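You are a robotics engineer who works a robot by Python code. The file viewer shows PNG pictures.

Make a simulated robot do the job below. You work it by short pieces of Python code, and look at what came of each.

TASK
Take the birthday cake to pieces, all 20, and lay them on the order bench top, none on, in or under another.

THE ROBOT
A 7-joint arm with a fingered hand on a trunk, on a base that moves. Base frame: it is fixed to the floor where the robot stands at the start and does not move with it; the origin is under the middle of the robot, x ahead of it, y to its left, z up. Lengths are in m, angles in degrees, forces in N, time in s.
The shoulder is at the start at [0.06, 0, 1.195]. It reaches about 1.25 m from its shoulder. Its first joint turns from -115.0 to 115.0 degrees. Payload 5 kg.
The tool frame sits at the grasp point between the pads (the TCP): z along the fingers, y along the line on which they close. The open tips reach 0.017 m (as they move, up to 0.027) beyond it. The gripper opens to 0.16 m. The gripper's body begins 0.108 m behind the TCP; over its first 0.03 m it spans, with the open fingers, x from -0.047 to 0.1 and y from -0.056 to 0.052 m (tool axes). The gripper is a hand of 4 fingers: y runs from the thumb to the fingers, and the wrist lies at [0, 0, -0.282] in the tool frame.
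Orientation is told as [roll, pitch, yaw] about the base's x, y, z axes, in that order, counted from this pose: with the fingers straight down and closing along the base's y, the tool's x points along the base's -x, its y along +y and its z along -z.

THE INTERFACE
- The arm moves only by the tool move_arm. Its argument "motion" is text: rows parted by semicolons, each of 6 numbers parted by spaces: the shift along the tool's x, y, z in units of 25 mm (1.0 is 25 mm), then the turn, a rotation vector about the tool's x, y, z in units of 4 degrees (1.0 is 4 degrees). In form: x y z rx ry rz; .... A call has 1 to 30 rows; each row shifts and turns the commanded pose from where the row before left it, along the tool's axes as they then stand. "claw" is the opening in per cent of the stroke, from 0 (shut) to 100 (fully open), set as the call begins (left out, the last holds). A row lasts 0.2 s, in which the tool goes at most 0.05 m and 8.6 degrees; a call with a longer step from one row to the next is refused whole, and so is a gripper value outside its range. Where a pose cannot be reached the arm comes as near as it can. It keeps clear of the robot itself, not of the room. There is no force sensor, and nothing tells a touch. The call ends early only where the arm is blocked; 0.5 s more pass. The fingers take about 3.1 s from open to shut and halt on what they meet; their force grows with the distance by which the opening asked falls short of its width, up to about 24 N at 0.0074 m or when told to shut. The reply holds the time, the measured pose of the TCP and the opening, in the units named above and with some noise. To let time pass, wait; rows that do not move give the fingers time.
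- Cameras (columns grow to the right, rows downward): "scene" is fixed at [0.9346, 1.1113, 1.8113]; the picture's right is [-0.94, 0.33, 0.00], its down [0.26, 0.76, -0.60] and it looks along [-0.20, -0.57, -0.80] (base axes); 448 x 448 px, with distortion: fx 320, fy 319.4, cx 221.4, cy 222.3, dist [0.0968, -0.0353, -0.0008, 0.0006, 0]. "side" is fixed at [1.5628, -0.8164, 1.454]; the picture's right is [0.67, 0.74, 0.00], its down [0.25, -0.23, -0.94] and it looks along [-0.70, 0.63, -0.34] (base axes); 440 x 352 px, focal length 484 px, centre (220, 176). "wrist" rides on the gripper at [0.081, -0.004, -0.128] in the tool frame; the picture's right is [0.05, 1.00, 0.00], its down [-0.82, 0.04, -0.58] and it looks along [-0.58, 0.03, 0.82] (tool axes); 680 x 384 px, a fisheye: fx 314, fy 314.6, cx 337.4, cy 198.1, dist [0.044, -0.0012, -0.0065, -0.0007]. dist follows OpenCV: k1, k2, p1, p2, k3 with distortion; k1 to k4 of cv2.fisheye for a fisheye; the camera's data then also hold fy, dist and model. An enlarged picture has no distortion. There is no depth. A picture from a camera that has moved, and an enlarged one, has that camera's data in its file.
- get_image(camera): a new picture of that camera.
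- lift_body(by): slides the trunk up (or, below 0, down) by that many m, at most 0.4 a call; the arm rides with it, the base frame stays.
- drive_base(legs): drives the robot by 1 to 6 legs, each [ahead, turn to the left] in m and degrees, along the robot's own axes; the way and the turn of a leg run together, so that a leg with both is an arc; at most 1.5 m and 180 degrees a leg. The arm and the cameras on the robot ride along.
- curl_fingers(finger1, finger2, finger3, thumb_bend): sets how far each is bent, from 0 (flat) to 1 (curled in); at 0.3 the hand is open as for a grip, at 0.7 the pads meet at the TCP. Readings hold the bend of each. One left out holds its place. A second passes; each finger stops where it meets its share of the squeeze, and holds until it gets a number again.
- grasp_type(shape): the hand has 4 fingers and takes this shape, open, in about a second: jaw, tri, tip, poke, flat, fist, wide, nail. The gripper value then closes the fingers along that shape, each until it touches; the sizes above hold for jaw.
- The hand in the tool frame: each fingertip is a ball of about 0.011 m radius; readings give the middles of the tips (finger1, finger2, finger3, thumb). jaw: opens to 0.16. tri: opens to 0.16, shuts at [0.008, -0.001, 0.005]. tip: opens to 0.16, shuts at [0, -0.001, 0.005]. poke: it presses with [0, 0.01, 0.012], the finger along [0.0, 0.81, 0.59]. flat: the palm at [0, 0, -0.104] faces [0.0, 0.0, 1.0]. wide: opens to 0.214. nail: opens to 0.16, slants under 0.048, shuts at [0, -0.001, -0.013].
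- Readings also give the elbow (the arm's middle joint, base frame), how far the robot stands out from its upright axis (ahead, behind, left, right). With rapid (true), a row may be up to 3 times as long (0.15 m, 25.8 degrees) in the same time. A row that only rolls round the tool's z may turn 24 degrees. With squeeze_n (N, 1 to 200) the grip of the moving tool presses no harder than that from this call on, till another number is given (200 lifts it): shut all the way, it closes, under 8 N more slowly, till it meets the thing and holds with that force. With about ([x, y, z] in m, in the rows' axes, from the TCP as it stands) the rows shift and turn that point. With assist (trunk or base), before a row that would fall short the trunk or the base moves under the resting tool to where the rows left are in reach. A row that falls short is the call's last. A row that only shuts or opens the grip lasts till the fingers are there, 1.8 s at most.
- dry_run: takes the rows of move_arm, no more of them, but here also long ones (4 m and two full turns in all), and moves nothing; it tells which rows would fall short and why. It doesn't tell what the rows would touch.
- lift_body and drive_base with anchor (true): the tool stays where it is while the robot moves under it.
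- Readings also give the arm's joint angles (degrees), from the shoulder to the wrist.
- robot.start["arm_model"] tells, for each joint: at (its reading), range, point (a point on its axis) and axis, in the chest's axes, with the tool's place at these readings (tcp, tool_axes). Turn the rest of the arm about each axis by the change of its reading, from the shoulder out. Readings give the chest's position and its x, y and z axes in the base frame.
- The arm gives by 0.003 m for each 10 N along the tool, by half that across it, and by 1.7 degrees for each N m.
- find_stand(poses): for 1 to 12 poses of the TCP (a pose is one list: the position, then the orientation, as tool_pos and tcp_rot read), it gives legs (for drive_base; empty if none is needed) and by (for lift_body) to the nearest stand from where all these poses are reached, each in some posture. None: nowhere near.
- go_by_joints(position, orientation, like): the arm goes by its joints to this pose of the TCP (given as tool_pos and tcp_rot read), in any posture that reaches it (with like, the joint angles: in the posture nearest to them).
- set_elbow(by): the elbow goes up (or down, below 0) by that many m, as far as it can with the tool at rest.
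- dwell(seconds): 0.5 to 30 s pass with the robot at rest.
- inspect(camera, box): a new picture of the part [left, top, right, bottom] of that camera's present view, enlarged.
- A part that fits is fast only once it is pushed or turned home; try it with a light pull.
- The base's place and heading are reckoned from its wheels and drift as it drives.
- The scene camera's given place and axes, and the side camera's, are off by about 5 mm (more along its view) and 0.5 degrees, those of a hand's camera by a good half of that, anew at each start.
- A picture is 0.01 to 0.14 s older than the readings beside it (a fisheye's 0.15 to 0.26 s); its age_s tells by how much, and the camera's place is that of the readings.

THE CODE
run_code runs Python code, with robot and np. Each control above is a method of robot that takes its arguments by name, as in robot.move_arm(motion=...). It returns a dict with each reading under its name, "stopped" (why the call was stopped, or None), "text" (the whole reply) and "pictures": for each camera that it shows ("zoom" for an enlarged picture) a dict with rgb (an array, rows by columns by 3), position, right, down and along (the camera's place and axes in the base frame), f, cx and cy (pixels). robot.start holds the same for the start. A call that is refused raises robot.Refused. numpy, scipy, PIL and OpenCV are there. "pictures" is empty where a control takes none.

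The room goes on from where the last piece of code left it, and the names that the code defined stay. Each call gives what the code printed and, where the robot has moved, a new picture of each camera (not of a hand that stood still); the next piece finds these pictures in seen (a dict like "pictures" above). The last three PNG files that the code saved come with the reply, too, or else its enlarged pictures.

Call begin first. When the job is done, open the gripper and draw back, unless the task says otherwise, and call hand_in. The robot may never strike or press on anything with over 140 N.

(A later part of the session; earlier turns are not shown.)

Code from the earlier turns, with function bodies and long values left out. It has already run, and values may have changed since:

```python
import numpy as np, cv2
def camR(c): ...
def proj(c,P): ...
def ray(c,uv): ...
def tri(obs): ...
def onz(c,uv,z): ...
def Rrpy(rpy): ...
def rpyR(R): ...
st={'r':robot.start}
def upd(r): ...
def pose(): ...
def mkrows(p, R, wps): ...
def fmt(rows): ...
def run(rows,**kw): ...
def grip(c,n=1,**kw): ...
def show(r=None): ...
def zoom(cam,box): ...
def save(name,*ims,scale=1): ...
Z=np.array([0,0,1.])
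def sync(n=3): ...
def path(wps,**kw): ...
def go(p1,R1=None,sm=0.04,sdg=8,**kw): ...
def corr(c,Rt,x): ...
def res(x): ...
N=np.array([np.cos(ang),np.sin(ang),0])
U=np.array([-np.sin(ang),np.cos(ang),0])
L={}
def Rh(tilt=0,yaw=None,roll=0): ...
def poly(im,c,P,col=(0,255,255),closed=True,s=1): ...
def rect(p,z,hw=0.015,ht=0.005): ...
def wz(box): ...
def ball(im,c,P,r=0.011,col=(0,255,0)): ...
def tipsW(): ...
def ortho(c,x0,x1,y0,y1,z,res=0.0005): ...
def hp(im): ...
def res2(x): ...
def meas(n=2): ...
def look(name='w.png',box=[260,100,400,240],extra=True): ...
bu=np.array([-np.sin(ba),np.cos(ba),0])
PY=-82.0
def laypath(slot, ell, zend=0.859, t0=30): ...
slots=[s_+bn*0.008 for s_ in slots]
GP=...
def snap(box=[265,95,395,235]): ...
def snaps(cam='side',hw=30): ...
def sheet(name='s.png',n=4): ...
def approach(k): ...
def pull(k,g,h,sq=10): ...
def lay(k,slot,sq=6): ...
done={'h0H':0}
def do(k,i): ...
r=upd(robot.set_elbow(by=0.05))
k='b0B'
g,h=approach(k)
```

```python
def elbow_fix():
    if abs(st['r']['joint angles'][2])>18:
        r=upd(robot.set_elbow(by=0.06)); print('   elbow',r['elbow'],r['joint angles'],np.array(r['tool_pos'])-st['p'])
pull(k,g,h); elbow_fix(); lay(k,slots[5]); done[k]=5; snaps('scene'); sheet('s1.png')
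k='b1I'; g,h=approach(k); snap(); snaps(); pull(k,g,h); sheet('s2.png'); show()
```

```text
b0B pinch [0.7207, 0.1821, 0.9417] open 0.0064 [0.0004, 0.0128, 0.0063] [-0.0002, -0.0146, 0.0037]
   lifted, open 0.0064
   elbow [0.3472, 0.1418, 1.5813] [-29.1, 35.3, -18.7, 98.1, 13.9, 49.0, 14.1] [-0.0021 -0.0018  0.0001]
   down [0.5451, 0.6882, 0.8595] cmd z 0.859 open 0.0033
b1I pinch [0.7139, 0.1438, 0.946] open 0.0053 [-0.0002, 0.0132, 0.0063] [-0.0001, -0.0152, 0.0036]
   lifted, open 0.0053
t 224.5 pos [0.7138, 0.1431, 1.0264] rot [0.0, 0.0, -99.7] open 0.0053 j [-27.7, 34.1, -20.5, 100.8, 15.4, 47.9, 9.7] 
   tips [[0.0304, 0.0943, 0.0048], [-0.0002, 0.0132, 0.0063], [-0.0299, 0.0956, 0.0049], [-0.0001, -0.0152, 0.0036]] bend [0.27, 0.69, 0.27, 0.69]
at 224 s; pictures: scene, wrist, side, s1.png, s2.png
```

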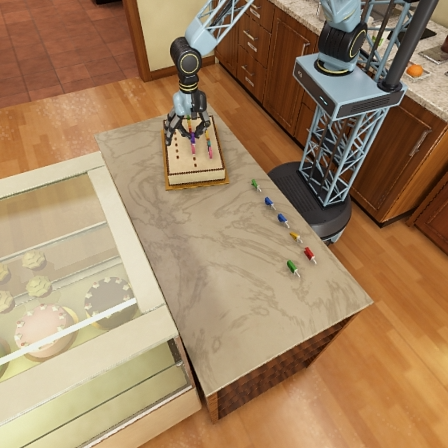

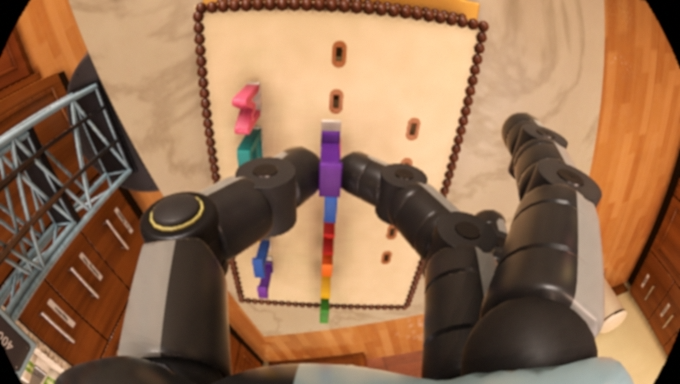

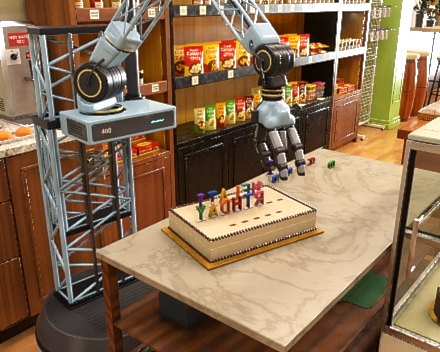

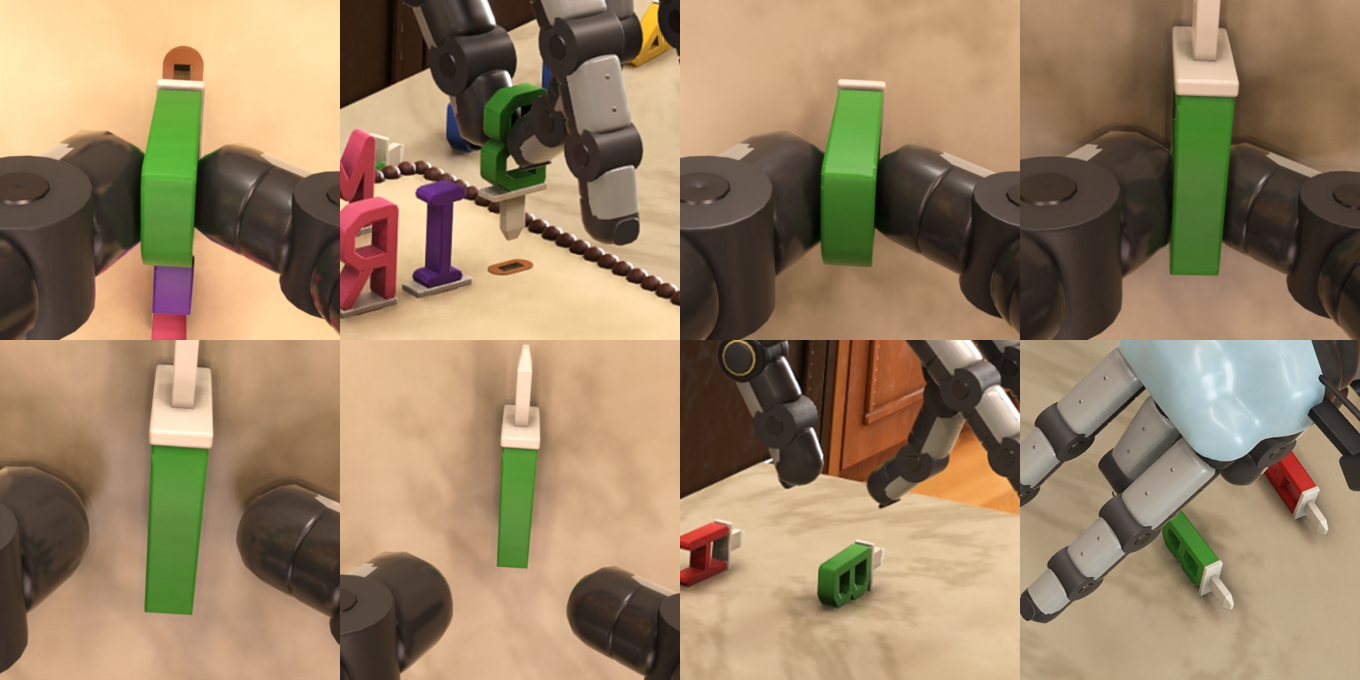

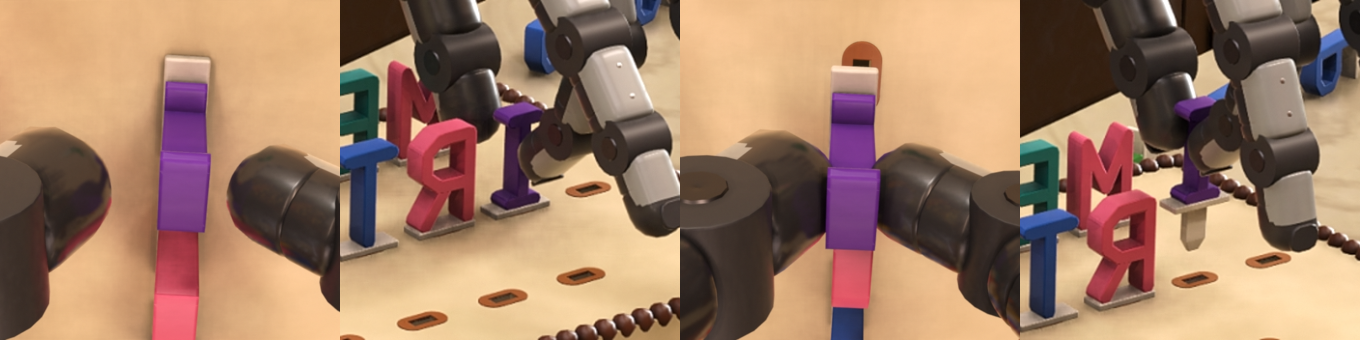

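```python
elbow_fix(); lay(k,slots[6],sq=8); done[k]=6; sheet('s1.png',n=5)
def do(k,i,sq=6):
    g,h=approach(k); snap(); pull(k,g,h); elbow_fix(); lay(k,slots[i],sq=sq); done[k]=i
    print('   j',st['r']['joint angles'],'t',st['r']['time'])
do('b2R',7); sheet('s2.png')
```

```text
elbow [0.3509, 0.1039, 1.5913] [-21.8, 33.1, -12.6, 100.7, 9.3, 47.2, 14.6] [-0.0032 -0.0017  0.0012]
   down [0.5564, 0.5976, 0.8598] cmd z 0.859 open 0.0047
b2R pinch [0.7085, 0.1057, 0.9395] open 0.006 [-0.0008, 0.0124, 0.006] [0.0004, -0.0131, 0.0043]
   lifted, open 0.0056
   down [0.5689, 0.5101, 0.8602] cmd z 0.859 open 0.0037
   j [-56.6, 46.0, -16.3, 93.7, 17.3, 42.9, 24.2] t 255.5
at 255 s; pictures: scene, wrist, side, s1.png, s2.png
```

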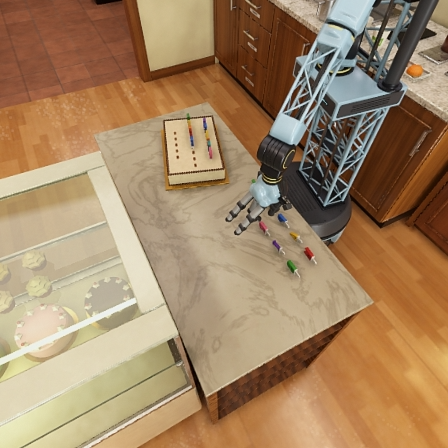

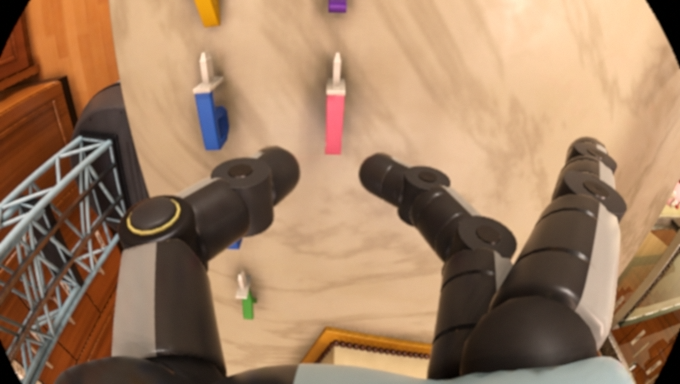

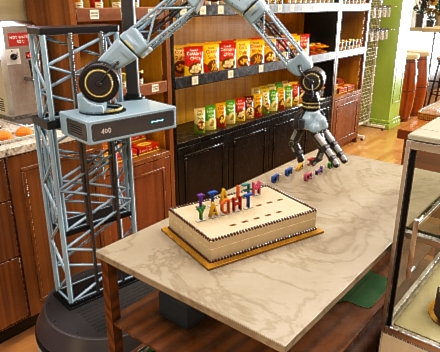

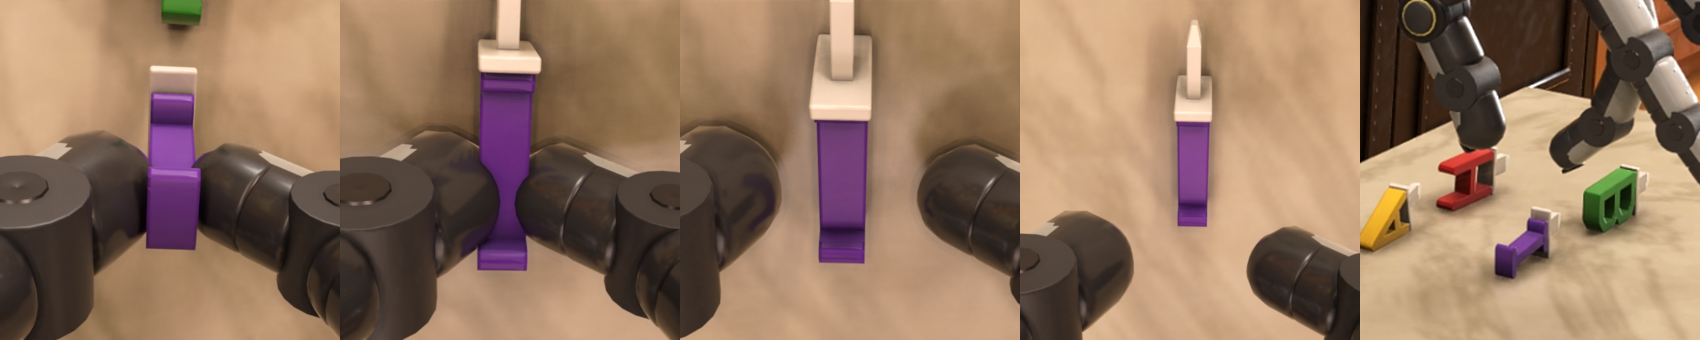

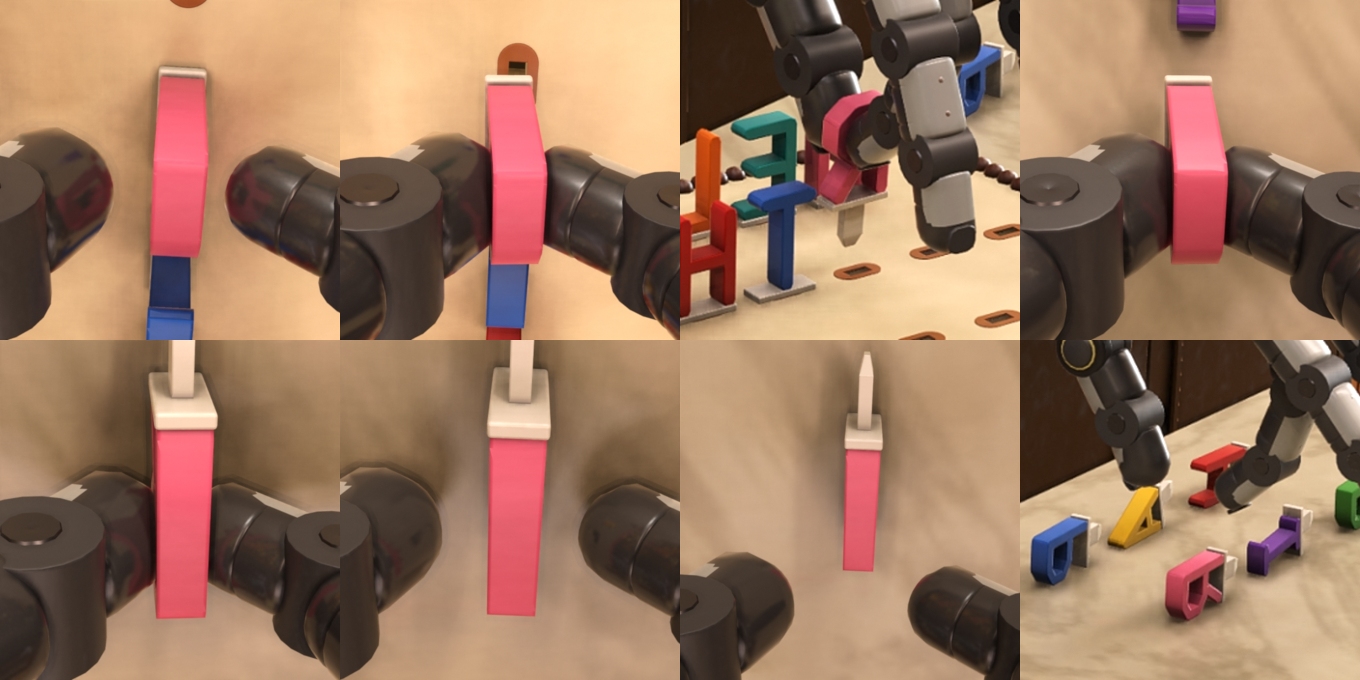

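```python
do('b3T',8,sq=8); sheet('s1.png')
do('b4H',9); sheet('s2.png')
```

```text
b3T pinch [0.7023, 0.0687, 0.9457] open 0.0066 [0.0001, 0.0138, 0.0057] [0.0003, -0.0136, 0.0038]
   lifted, open 0.0066
   elbow [0.3442, 0.0862, 1.6002] [-19.5, 31.3, -17.4, 104.8, 12.3, 46.0, 5.7] [-0.0036 -0.0027  0.002 ]
   down [0.5815, 0.4202, 0.8591] cmd z 0.859 open 0.0067
   j [-51.8, 42.1, -17.1, 102.2, 17.8, 38.6, 16.7] t 276.0
b4H pinch [0.6948, 0.0311, 0.9407] open 0.006 [-0.0004, 0.0119, 0.0066] [-0.0002, -0.0161, 0.0037]
   lifted, open 0.0059
   elbow [0.3416, 0.0688, 1.6033] [-16.8, 30.5, -17.5, 106.4, 11.8, 44.8, 2.8] [-0.0036  0.0001  0.001 ]
   down [0.5941, 0.3321, 0.8603] cmd z 0.859 open 0.0032
   j [-45.3, 39.1, -17.1, 108.8, 18.6, 35.0, 8.6] t 296.0
at 296 s; pictures: scene, wrist, side, s1.png, s2.png
```

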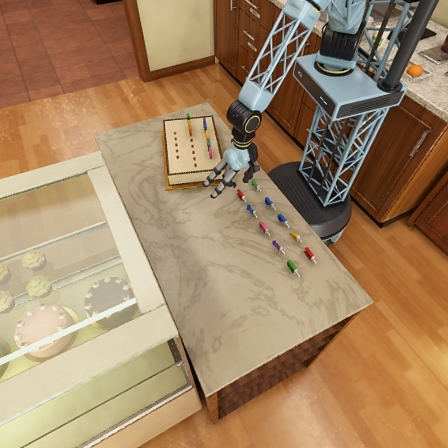

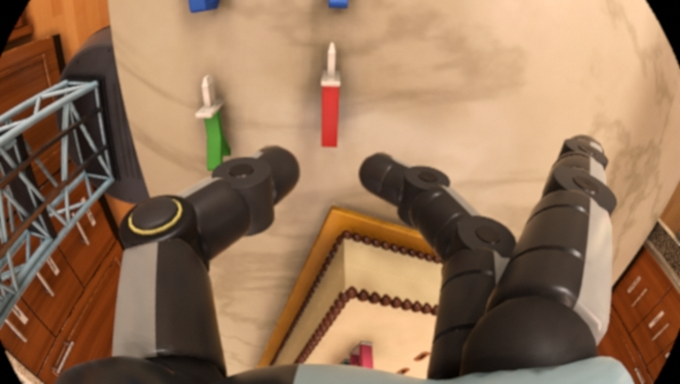

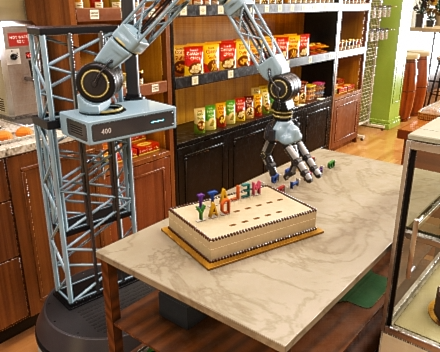

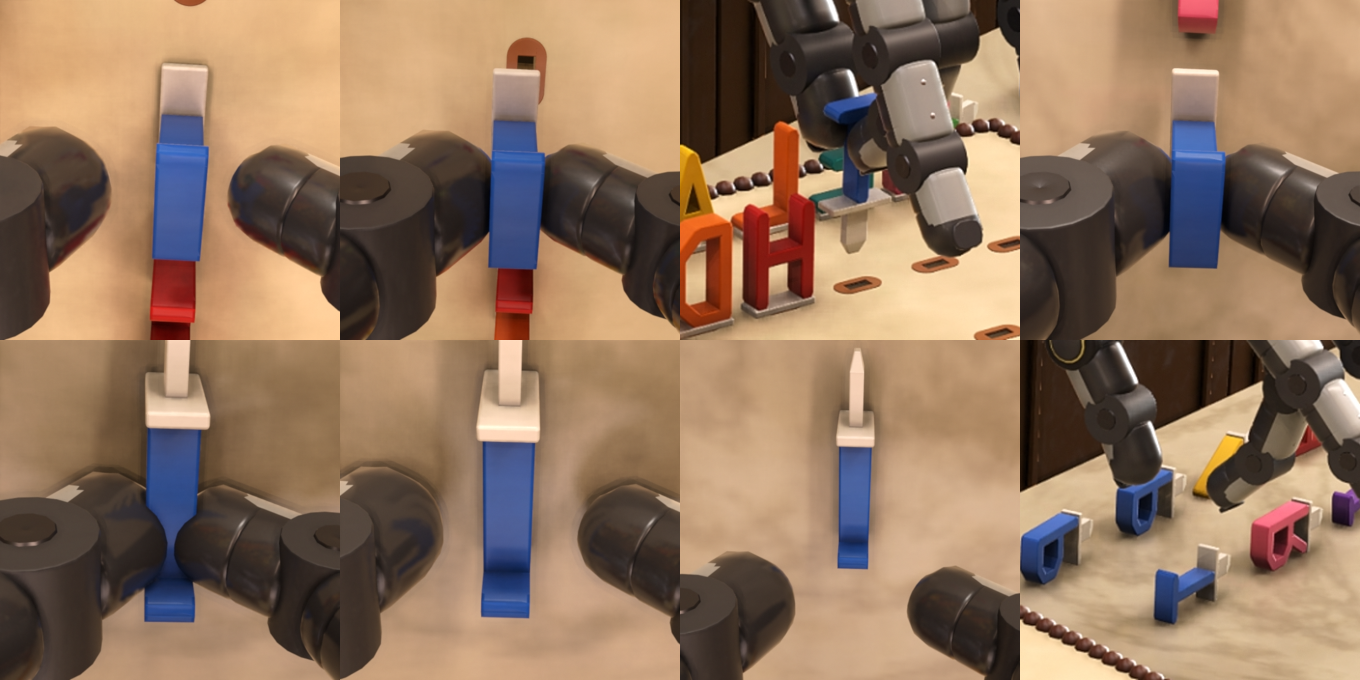

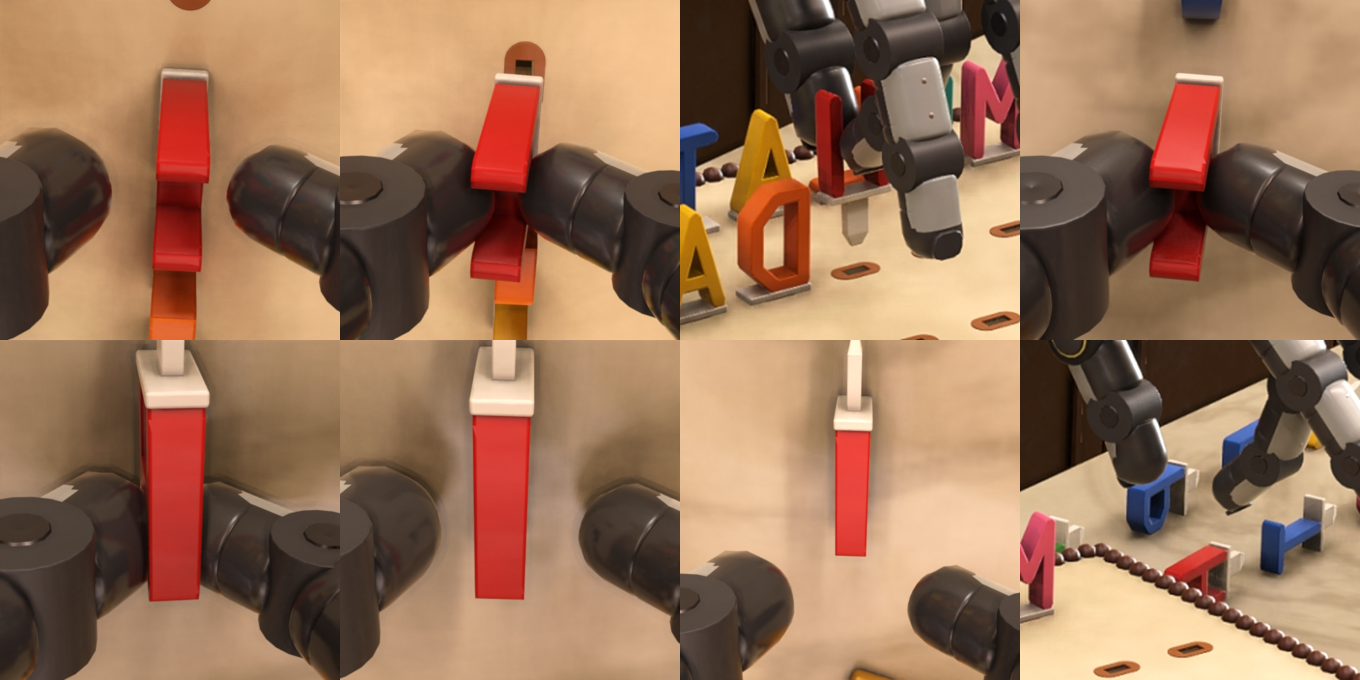

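```python
OFF=-U*0.0017+N*0.0005
do('b5D',10); sheet('s1.png')
do('b6A',11); sheet('s2.png')
```

```text
b5D pinch [0.6892, -0.0061, 0.938] open 0.0005 [-0.0002, 0.0095, 0.0062] [-0.0001, -0.0141, 0.0045]
Traceback (most recent call last):
  File "code28", line 3, in <module>
    do('b5D',10); sheet('s1.png')
    ~~^^^^^^^^^^
  File "code26", line 4, in do
    g,h=approach(k); snap(); pull(k,g,h); elbow_fix(); lay(k,slots[i],sq=sq); done[k]=i
                             ~~~~^^^^^^^
  File "code20", line 27, in pull
    if not(0.0008<o1<0.012): snap(); sheet(); raise RuntimeError('bad pinch')
                                              ^^^^^^^^^^^^^^^^^^^^^^^^^^^^^^^
RuntimeError: bad pinch
at 302 s; pictures: scene, wrist, side, s.png
```

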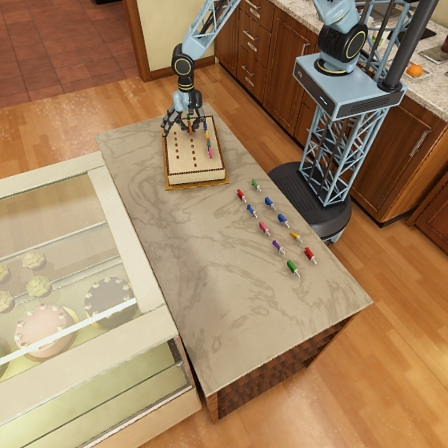

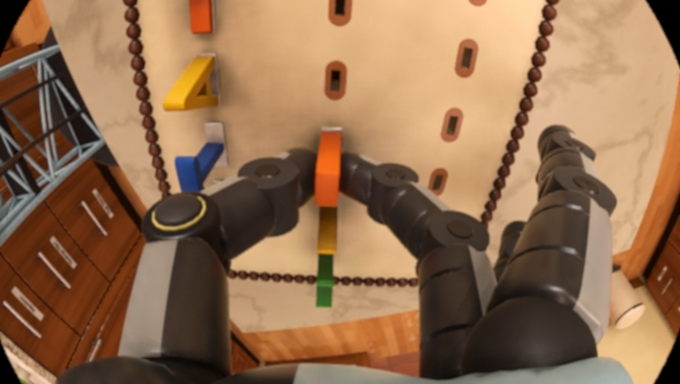

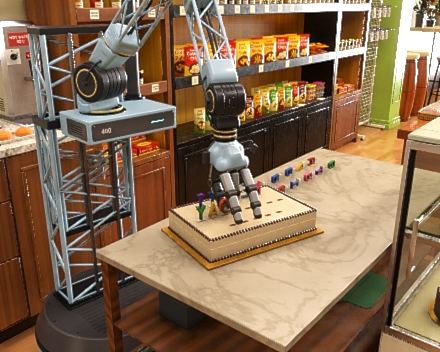

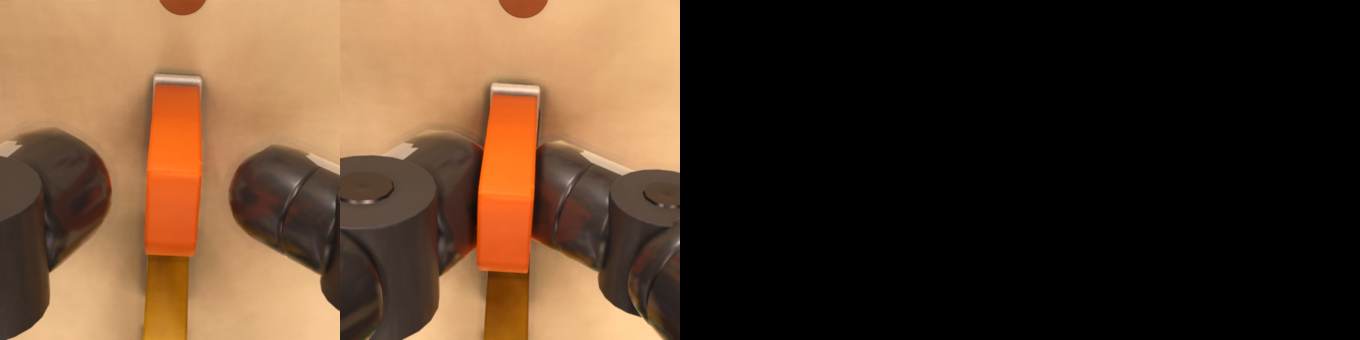

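```python
k='b5D'; du,h=GP['D']; g=st['p'].copy(); g[2]=0
r=path([(g+Z*(h+0.004+0.012),Rh(),0.003,8),(g+Z*(h+0.004+0.032),Rh(),0.005,8)])
snap(); snaps(); snaps('scene'); show(); sheet()
```

```text
t 304.3 pos [0.6904, -0.0052, 0.9697] rot [0.0, -0.2, -99.8] open 0.0004 j [-18.4, 35.8, -24.2, 108.4, 21.4, 40.3, -8.5] 
   tips [[0.0302, 0.1032, -0.0006], [-0.0002, 0.0095, 0.0062], [-0.0301, 0.1068, -0.0003], [-0.0001, -0.0141, 0.0045]] bend [0.2, 0.7, 0.16, 0.69]
at 304 s; pictures: scene, wrist, side, s.png
```

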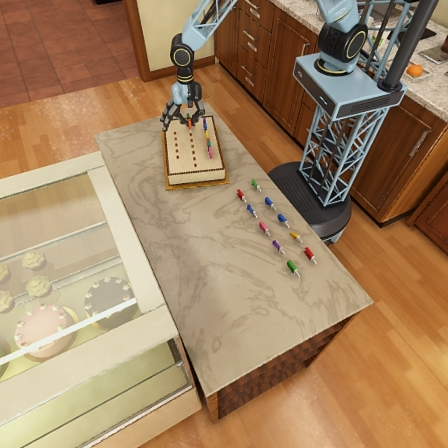

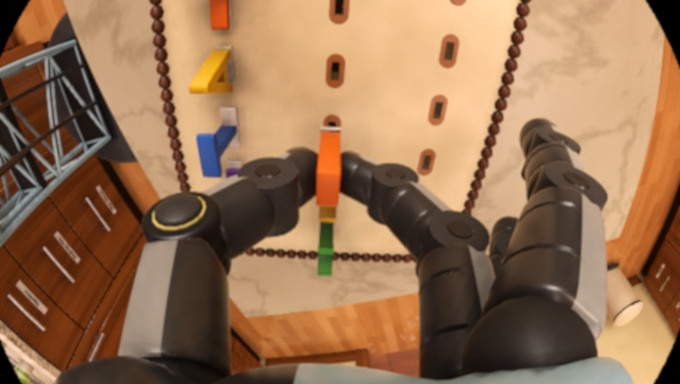

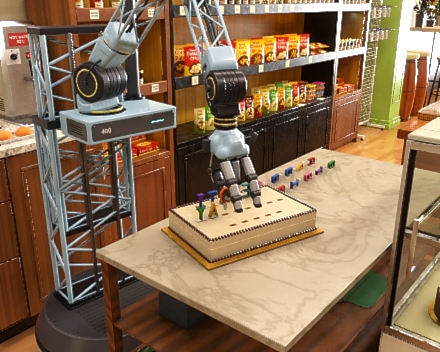

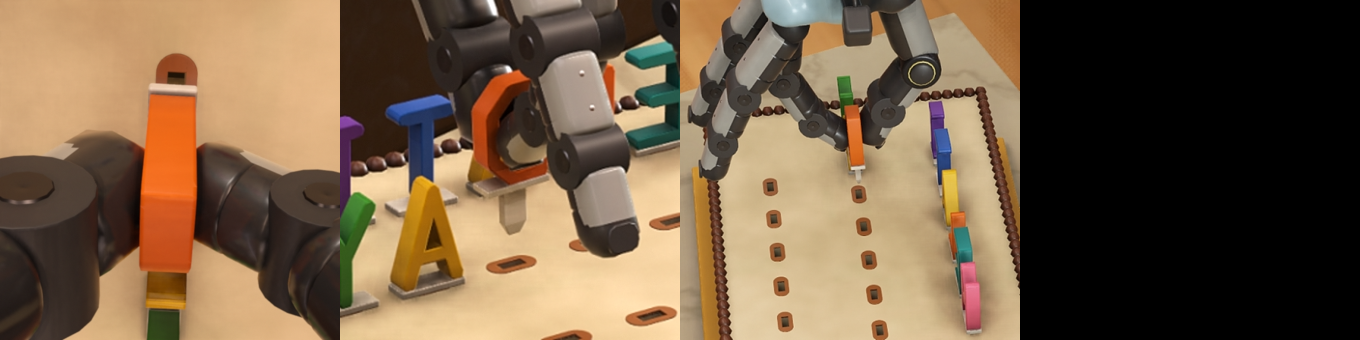

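```python
go(g+Z*1.025,sm=0.02); GP['D']=(0.0005,0.930); elbow_fix(); lay(k,slots[10]); done[k]=10; sheet('s1.png',n=5)
do('b6A',11); sheet('s2.png')
```

```text
elbow [0.3411, 0.0589, 1.607] [-14.4, 30.0, -18.7, 107.3, 12.9, 44.7, -1.4] [-0.0031 -0.0001  0.0015]
   down [0.624, 0.6997, 0.8604] cmd z 0.859 open 0.0
b6A pinch [0.6831, -0.0447, 0.9392] open 0.007 [-0.0001, 0.0132, 0.0051] [0.0012, -0.0145, 0.0041]
   lifted, open 0.0068
   elbow [0.3367, -0.0009, 1.6122] [-0.2, 28.4, -5.0, 108.1, 3.0, 43.6, 3.7] [-0.0034 -0.0004  0.0018]
   down [0.6368, 0.6112, 0.8583] cmd z 0.859 open 0.005
   j [-47.5, 57.1, -1.5, 68.2, 1.3, 55.2, 37.9] t 341.4
at 341 s; pictures: scene, wrist, side, s1.png, s2.png
```

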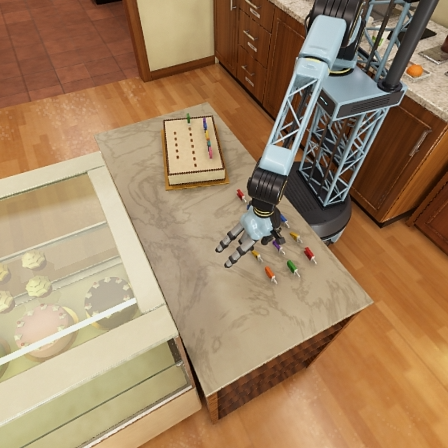

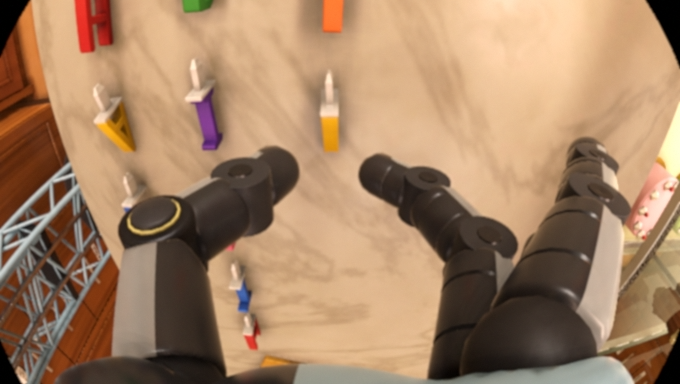

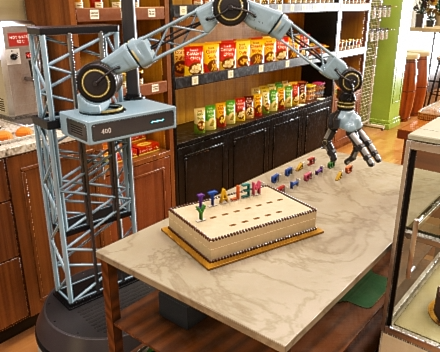

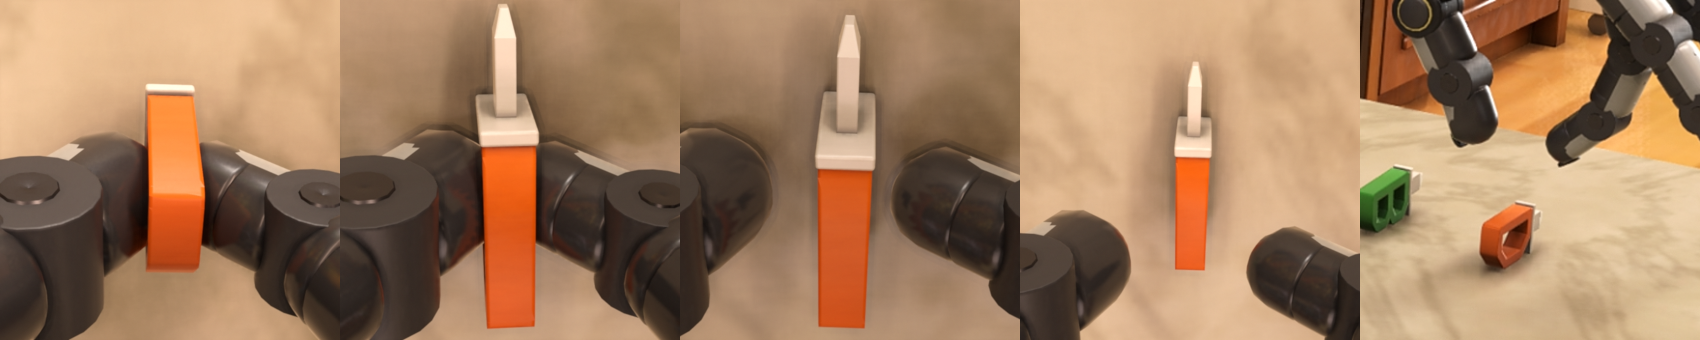

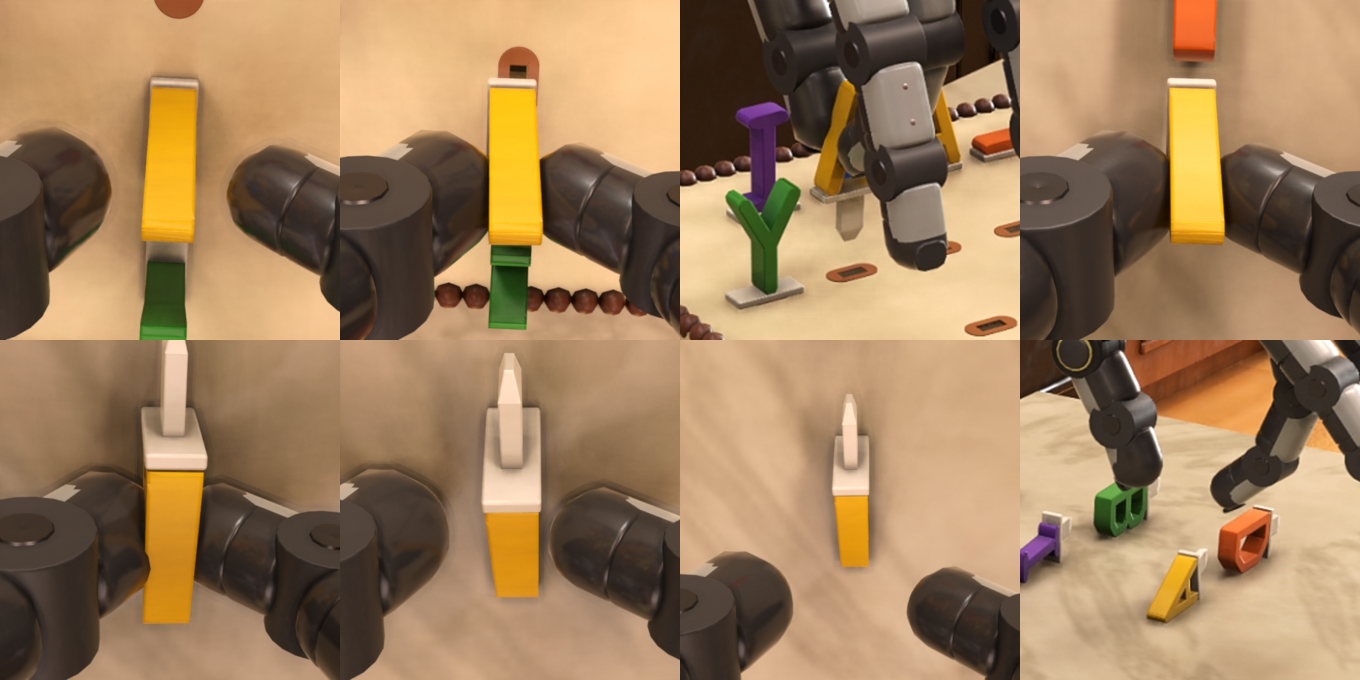

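```python
laypath.__defaults__=(0.860,30)
do('b7Y',12,sq=8); sheet('s1.png')
k='m0M'; g,h=approach(k); snap(); snaps(); pull(k,g,h); sheet('s2.png')
```

```text
b7Y pinch [0.6767, -0.0809, 0.9345] open 0.007 [0.0008, 0.0145, 0.006] [0.0005, -0.0145, 0.0031]
   lifted, open 0.0069
   down [0.6501, 0.5222, 0.8577] cmd z 0.86 open 0.0057
   j [-44.8, 51.0, -5.1, 80.9, 5.0, 48.4, 30.4] t 363.0
m0M pinch [0.6502, 0.155, 0.9362] open 0.0078 [0.0, 0.0149, 0.0064] [-0.0001, -0.0137, 0.0038]
   lifted, open 0.0077
at 372 s; pictures: scene, wrist, side, s1.png, s2.png
```

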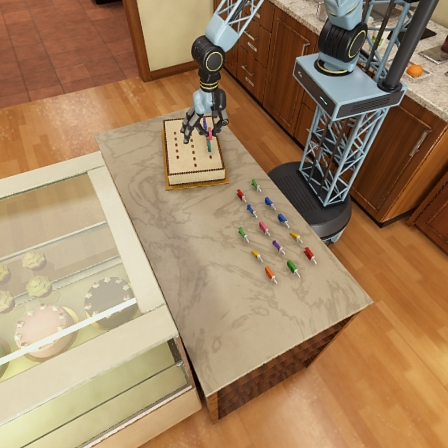

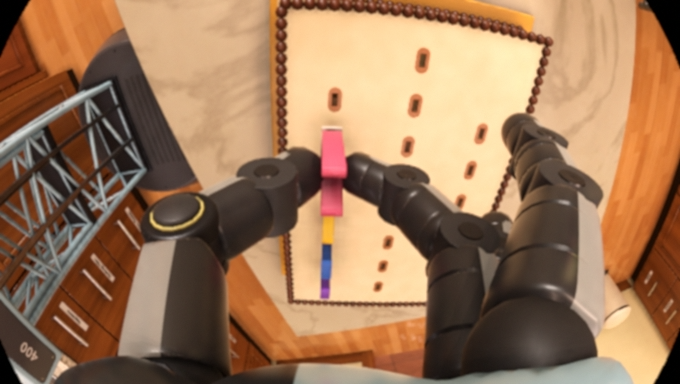

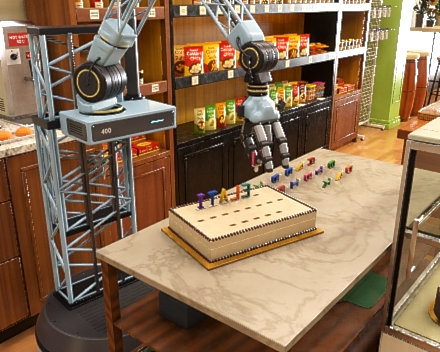

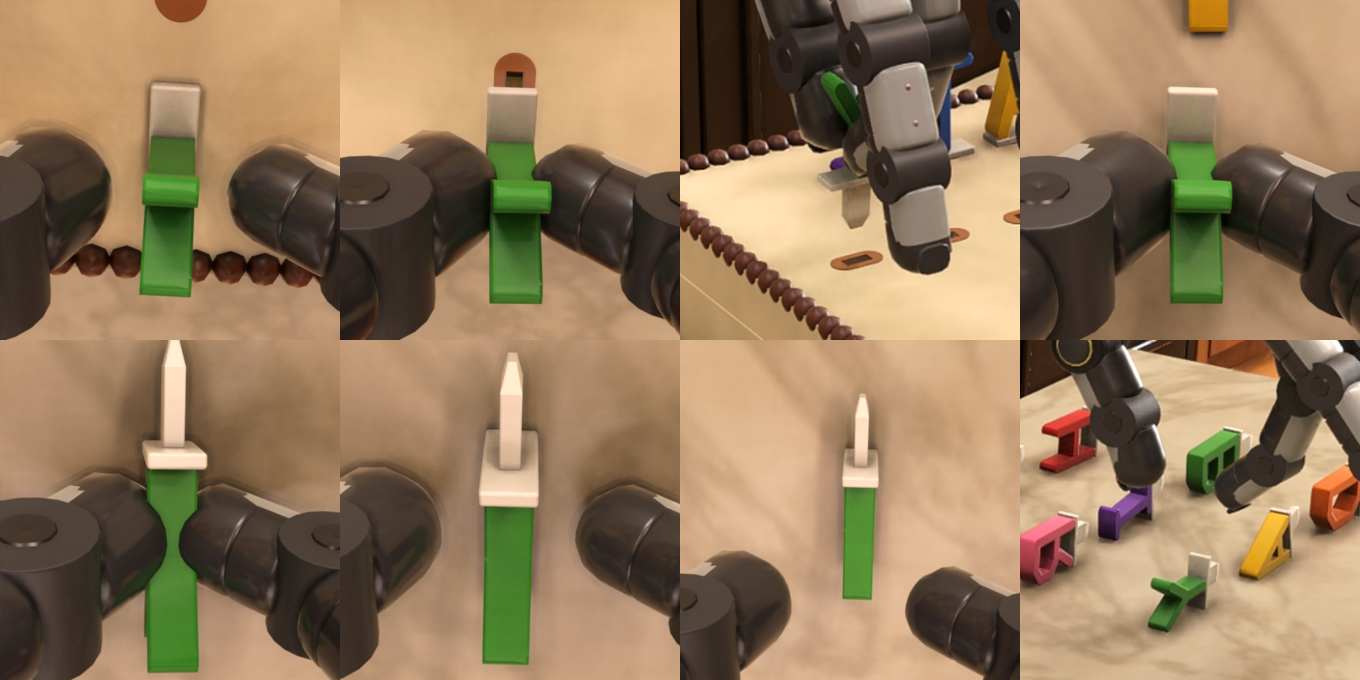

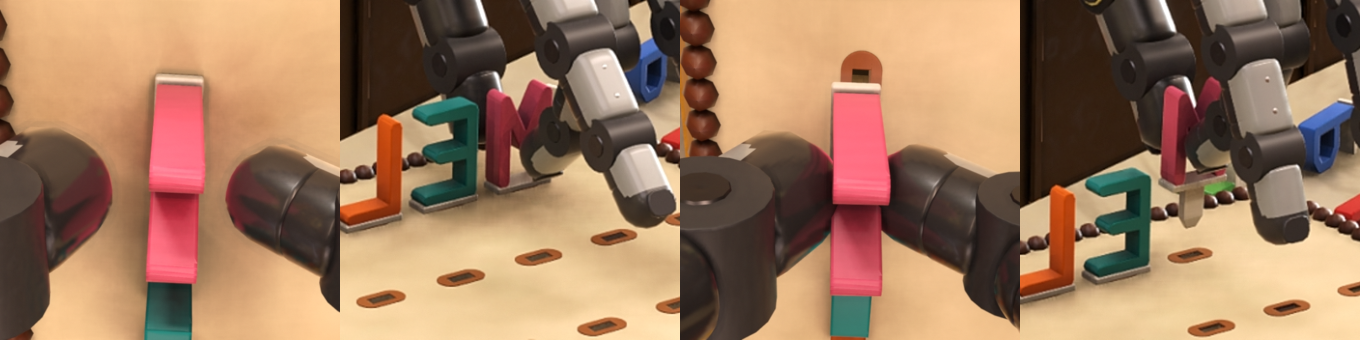

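```python
laypath.__defaults__=(0.861,30)
elbow_fix(); lay(k,slots[13]); done[k]=13; sheet('s1.png',n=5)
do('m1E',14); sheet('s2.png')
```

```text
down [0.6609, 0.4315, 0.8591] cmd z 0.861 open 0.0062
m1E pinch [0.6443, 0.1197, 0.9416] open 0.0066 [0.0003, 0.0141, 0.0063] [0.0004, -0.0138, 0.0037]
   lifted, open 0.0066
   elbow [0.3018, 0.1081, 1.6212] [-27.3, 27.3, -19.1, 112.2, 12.3, 42.7, 10.7] [-0.0016  0.0001  0.0016]
   down [0.6747, 0.3425, 0.8603] cmd z 0.861 open 0.0052
   j [-42.0, 44.7, -17.5, 96.6, 18.0, 41.6, 7.7] t 398.4
at 398 s; pictures: scene, wrist, side, s1.png, s2.png
```

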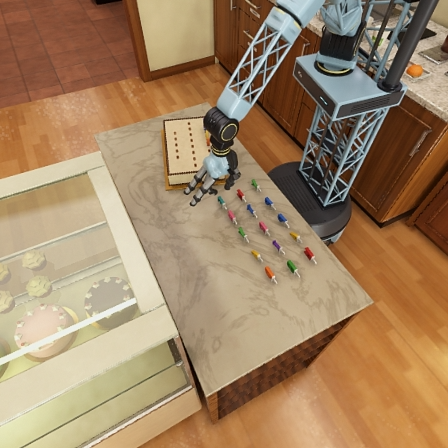

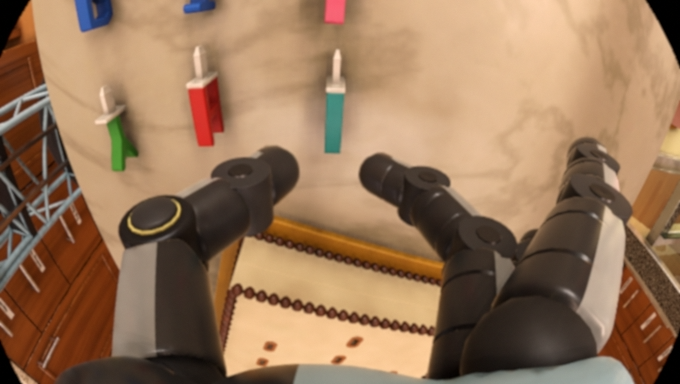

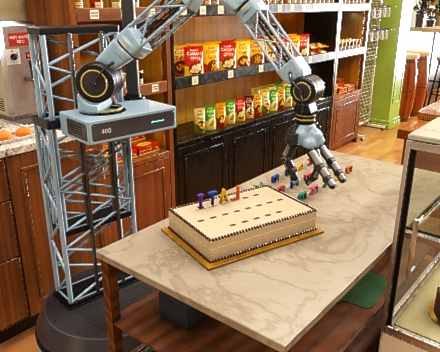

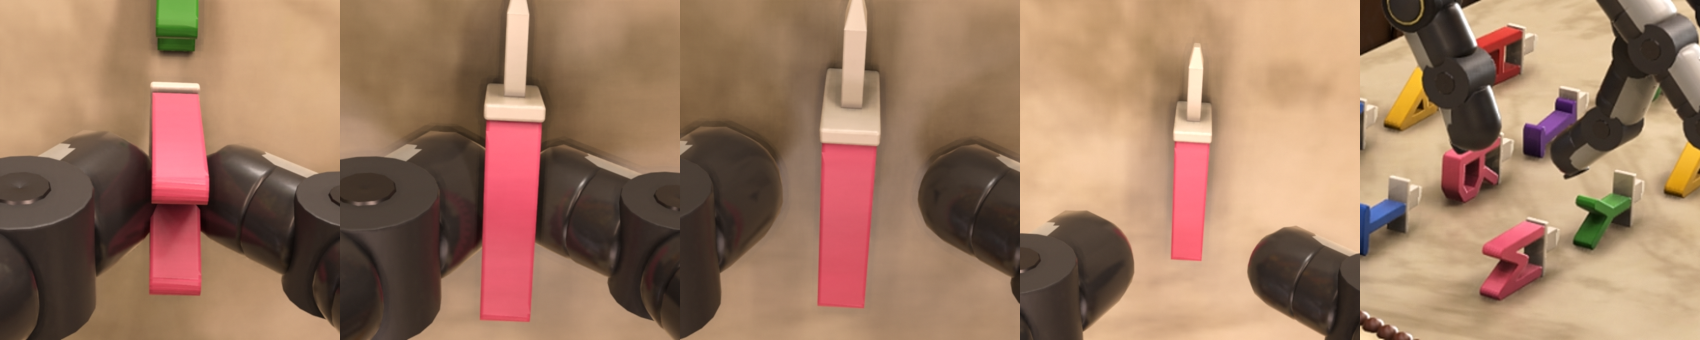

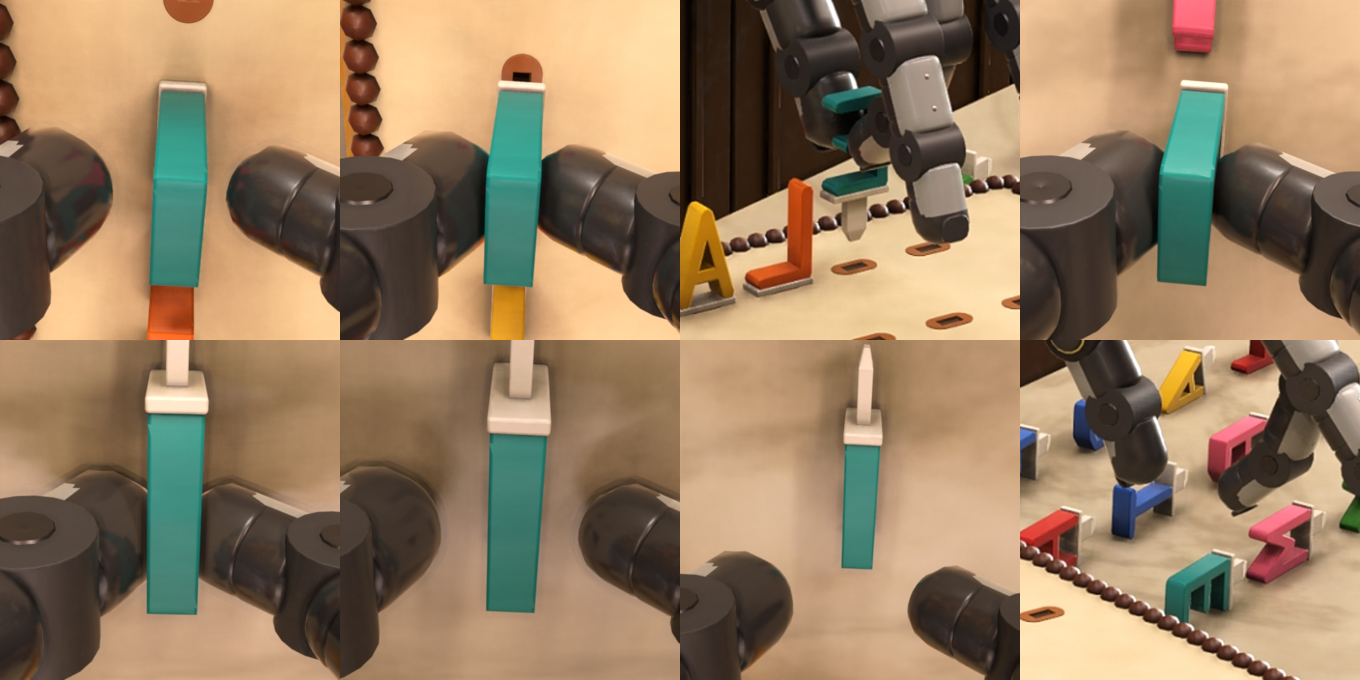

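```python
def laypathL(slot,ell,d=0.0103,t0=38,aend=104):
    zb=0.8405; S=slot+bu*(ell-0.008)
    def pt(al):
        a=np.radians(al); ax=-bu*np.sin(a)+Z*np.cos(a); la=bu*np.cos(a)+Z*np.sin(a)
        if al<=56: return S+Z*zb+ax*ell+la*(d+0.002)
        a0=np.radians(56); Cn=S-bu*(0.019*np.sin(a0)+0.012*np.cos(a0))
        return Cn+Z*zb+ax*(ell-0.019)+la*(0.014+d)
    wps=[]
    for al in np.linspace(t0,aend,11):
        t=t0*max(0,1-(al-t0)/(95-t0)); R=Rh(t,PY)
        wps.append([pt(al)-R@np.array([0,0,0.005]),R,0.02,8])
    wps[-1][0][2]=max(wps[-1][0][2],0.862)
    return wps
for w in laypathL(slots[15],0.05): print(w[0],rpyR(w[1]))
k='m2L'; g,h=approach(k); upd(robot.dwell(seconds=0.5)); c=snap(); snaps(); sheet(); show(); print(st['p'])
print(proj(c,[L[k]+U*0.0103+Z*z for z in (0.907,0.935,0.947)])/2)
```

```text
[0.7141 0.6479 0.8914] [  0.  38. -82.]
[0.7148 0.643  0.8889] [  0.   33.6 -82. ]
[0.7154 0.6384 0.8858] [  0.   29.2 -82. ]
[0.716  0.6343 0.8821] [  0.   24.8 -82. ]
[0.7166 0.6305 0.8805] [  0.   20.4 -82. ]
[0.7171 0.627  0.8784] [  0.  16. -82.]
[0.7175 0.6237 0.8758] [  0.   11.6 -82. ]
[0.7179 0.6208 0.8728] [  0.    7.2 -82. ]
[0.7183 0.6183 0.8694] [  0.    2.8 -82. ]
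[0.7186 0.616  0.8656] [  0.   0. -82.]
[0.7189 0.6139 0.862 ] [  0.   0. -82.]
t 402.3 pos [0.64, 0.0914, 0.9408] rot [0.0, -0.5, -100.0] open 0.025 j [-27.3, 34.8, -22.4, 115.3, 21.9, 34.1, 0.2] 
   tips [[0.0303, 0.1248, -0.0154], [-0.0004, 0.023, 0.0061], [-0.0306, 0.1248, -0.015], [0.0, -0.0242, 0.0039]] bend [0.01, 0.64, 0.02, 0.64]
[0.6417 0.0914 0.939 ]
[[181.9293 131.4433]
 [181.0528 192.4299]
 [180.5915 224.5241]]
at 402 s; pictures: scene, wrist, side, s.png
```

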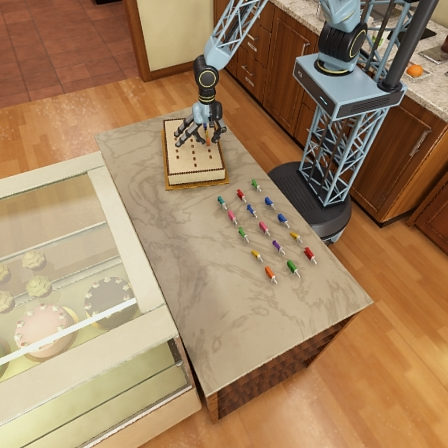

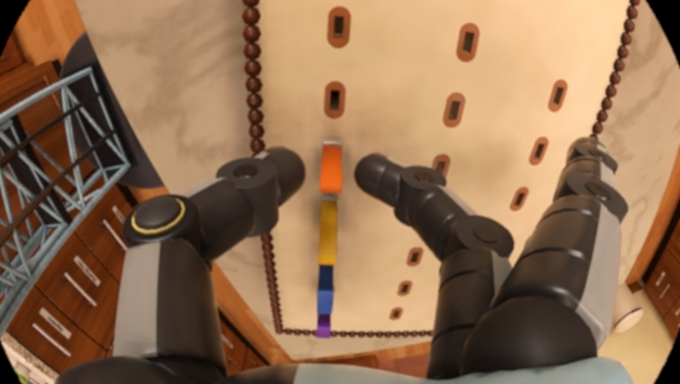

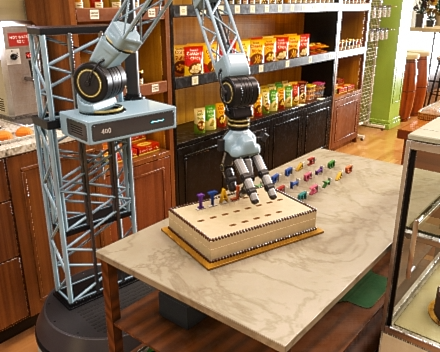

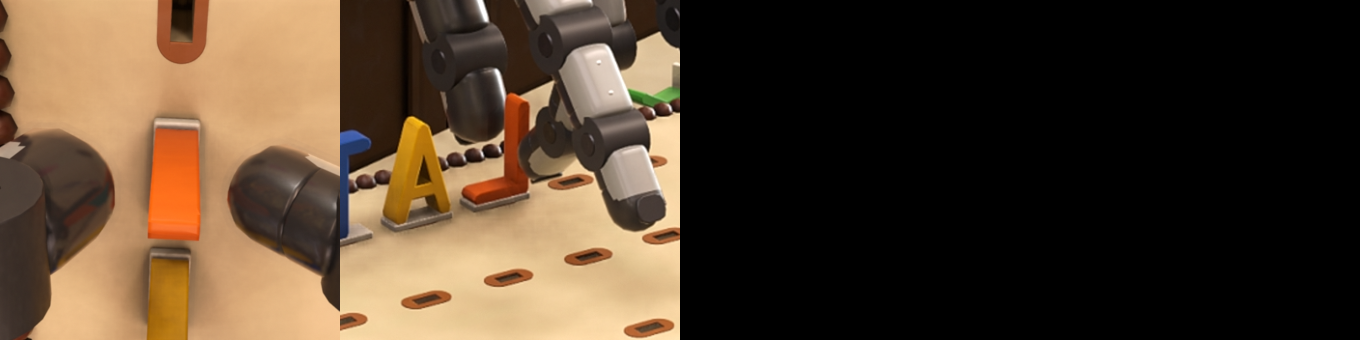

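```python
g=g-U*0.0007; go(g+Z*(h+0.003)); h-=0.001
pull(k,g,h); snap(); snaps(); sheet(); show()
```

```text
m2L pinch [0.6391, 0.0898, 0.9398] open 0.0074 [0.0, 0.0135, 0.0058] [0.0003, -0.015, 0.0036]
   lifted, open 0.0073
t 408.2 pos [0.6382, 0.0928, 1.0251] rot [0.0, -0.5, -100.0] open 0.0073 j [-31.3, 27.6, -27.2, 114.0, 17.5, 42.4, 3.8] 
   tips [[0.0302, 0.0944, 0.0038], [0.0, 0.0135, 0.0058], [-0.03, 0.0941, 0.005], [0.0003, -0.015, 0.0036]] bend [0.27, 0.69, 0.27, 0.68]
at 408 s; pictures: scene, wrist, side, s.png
```

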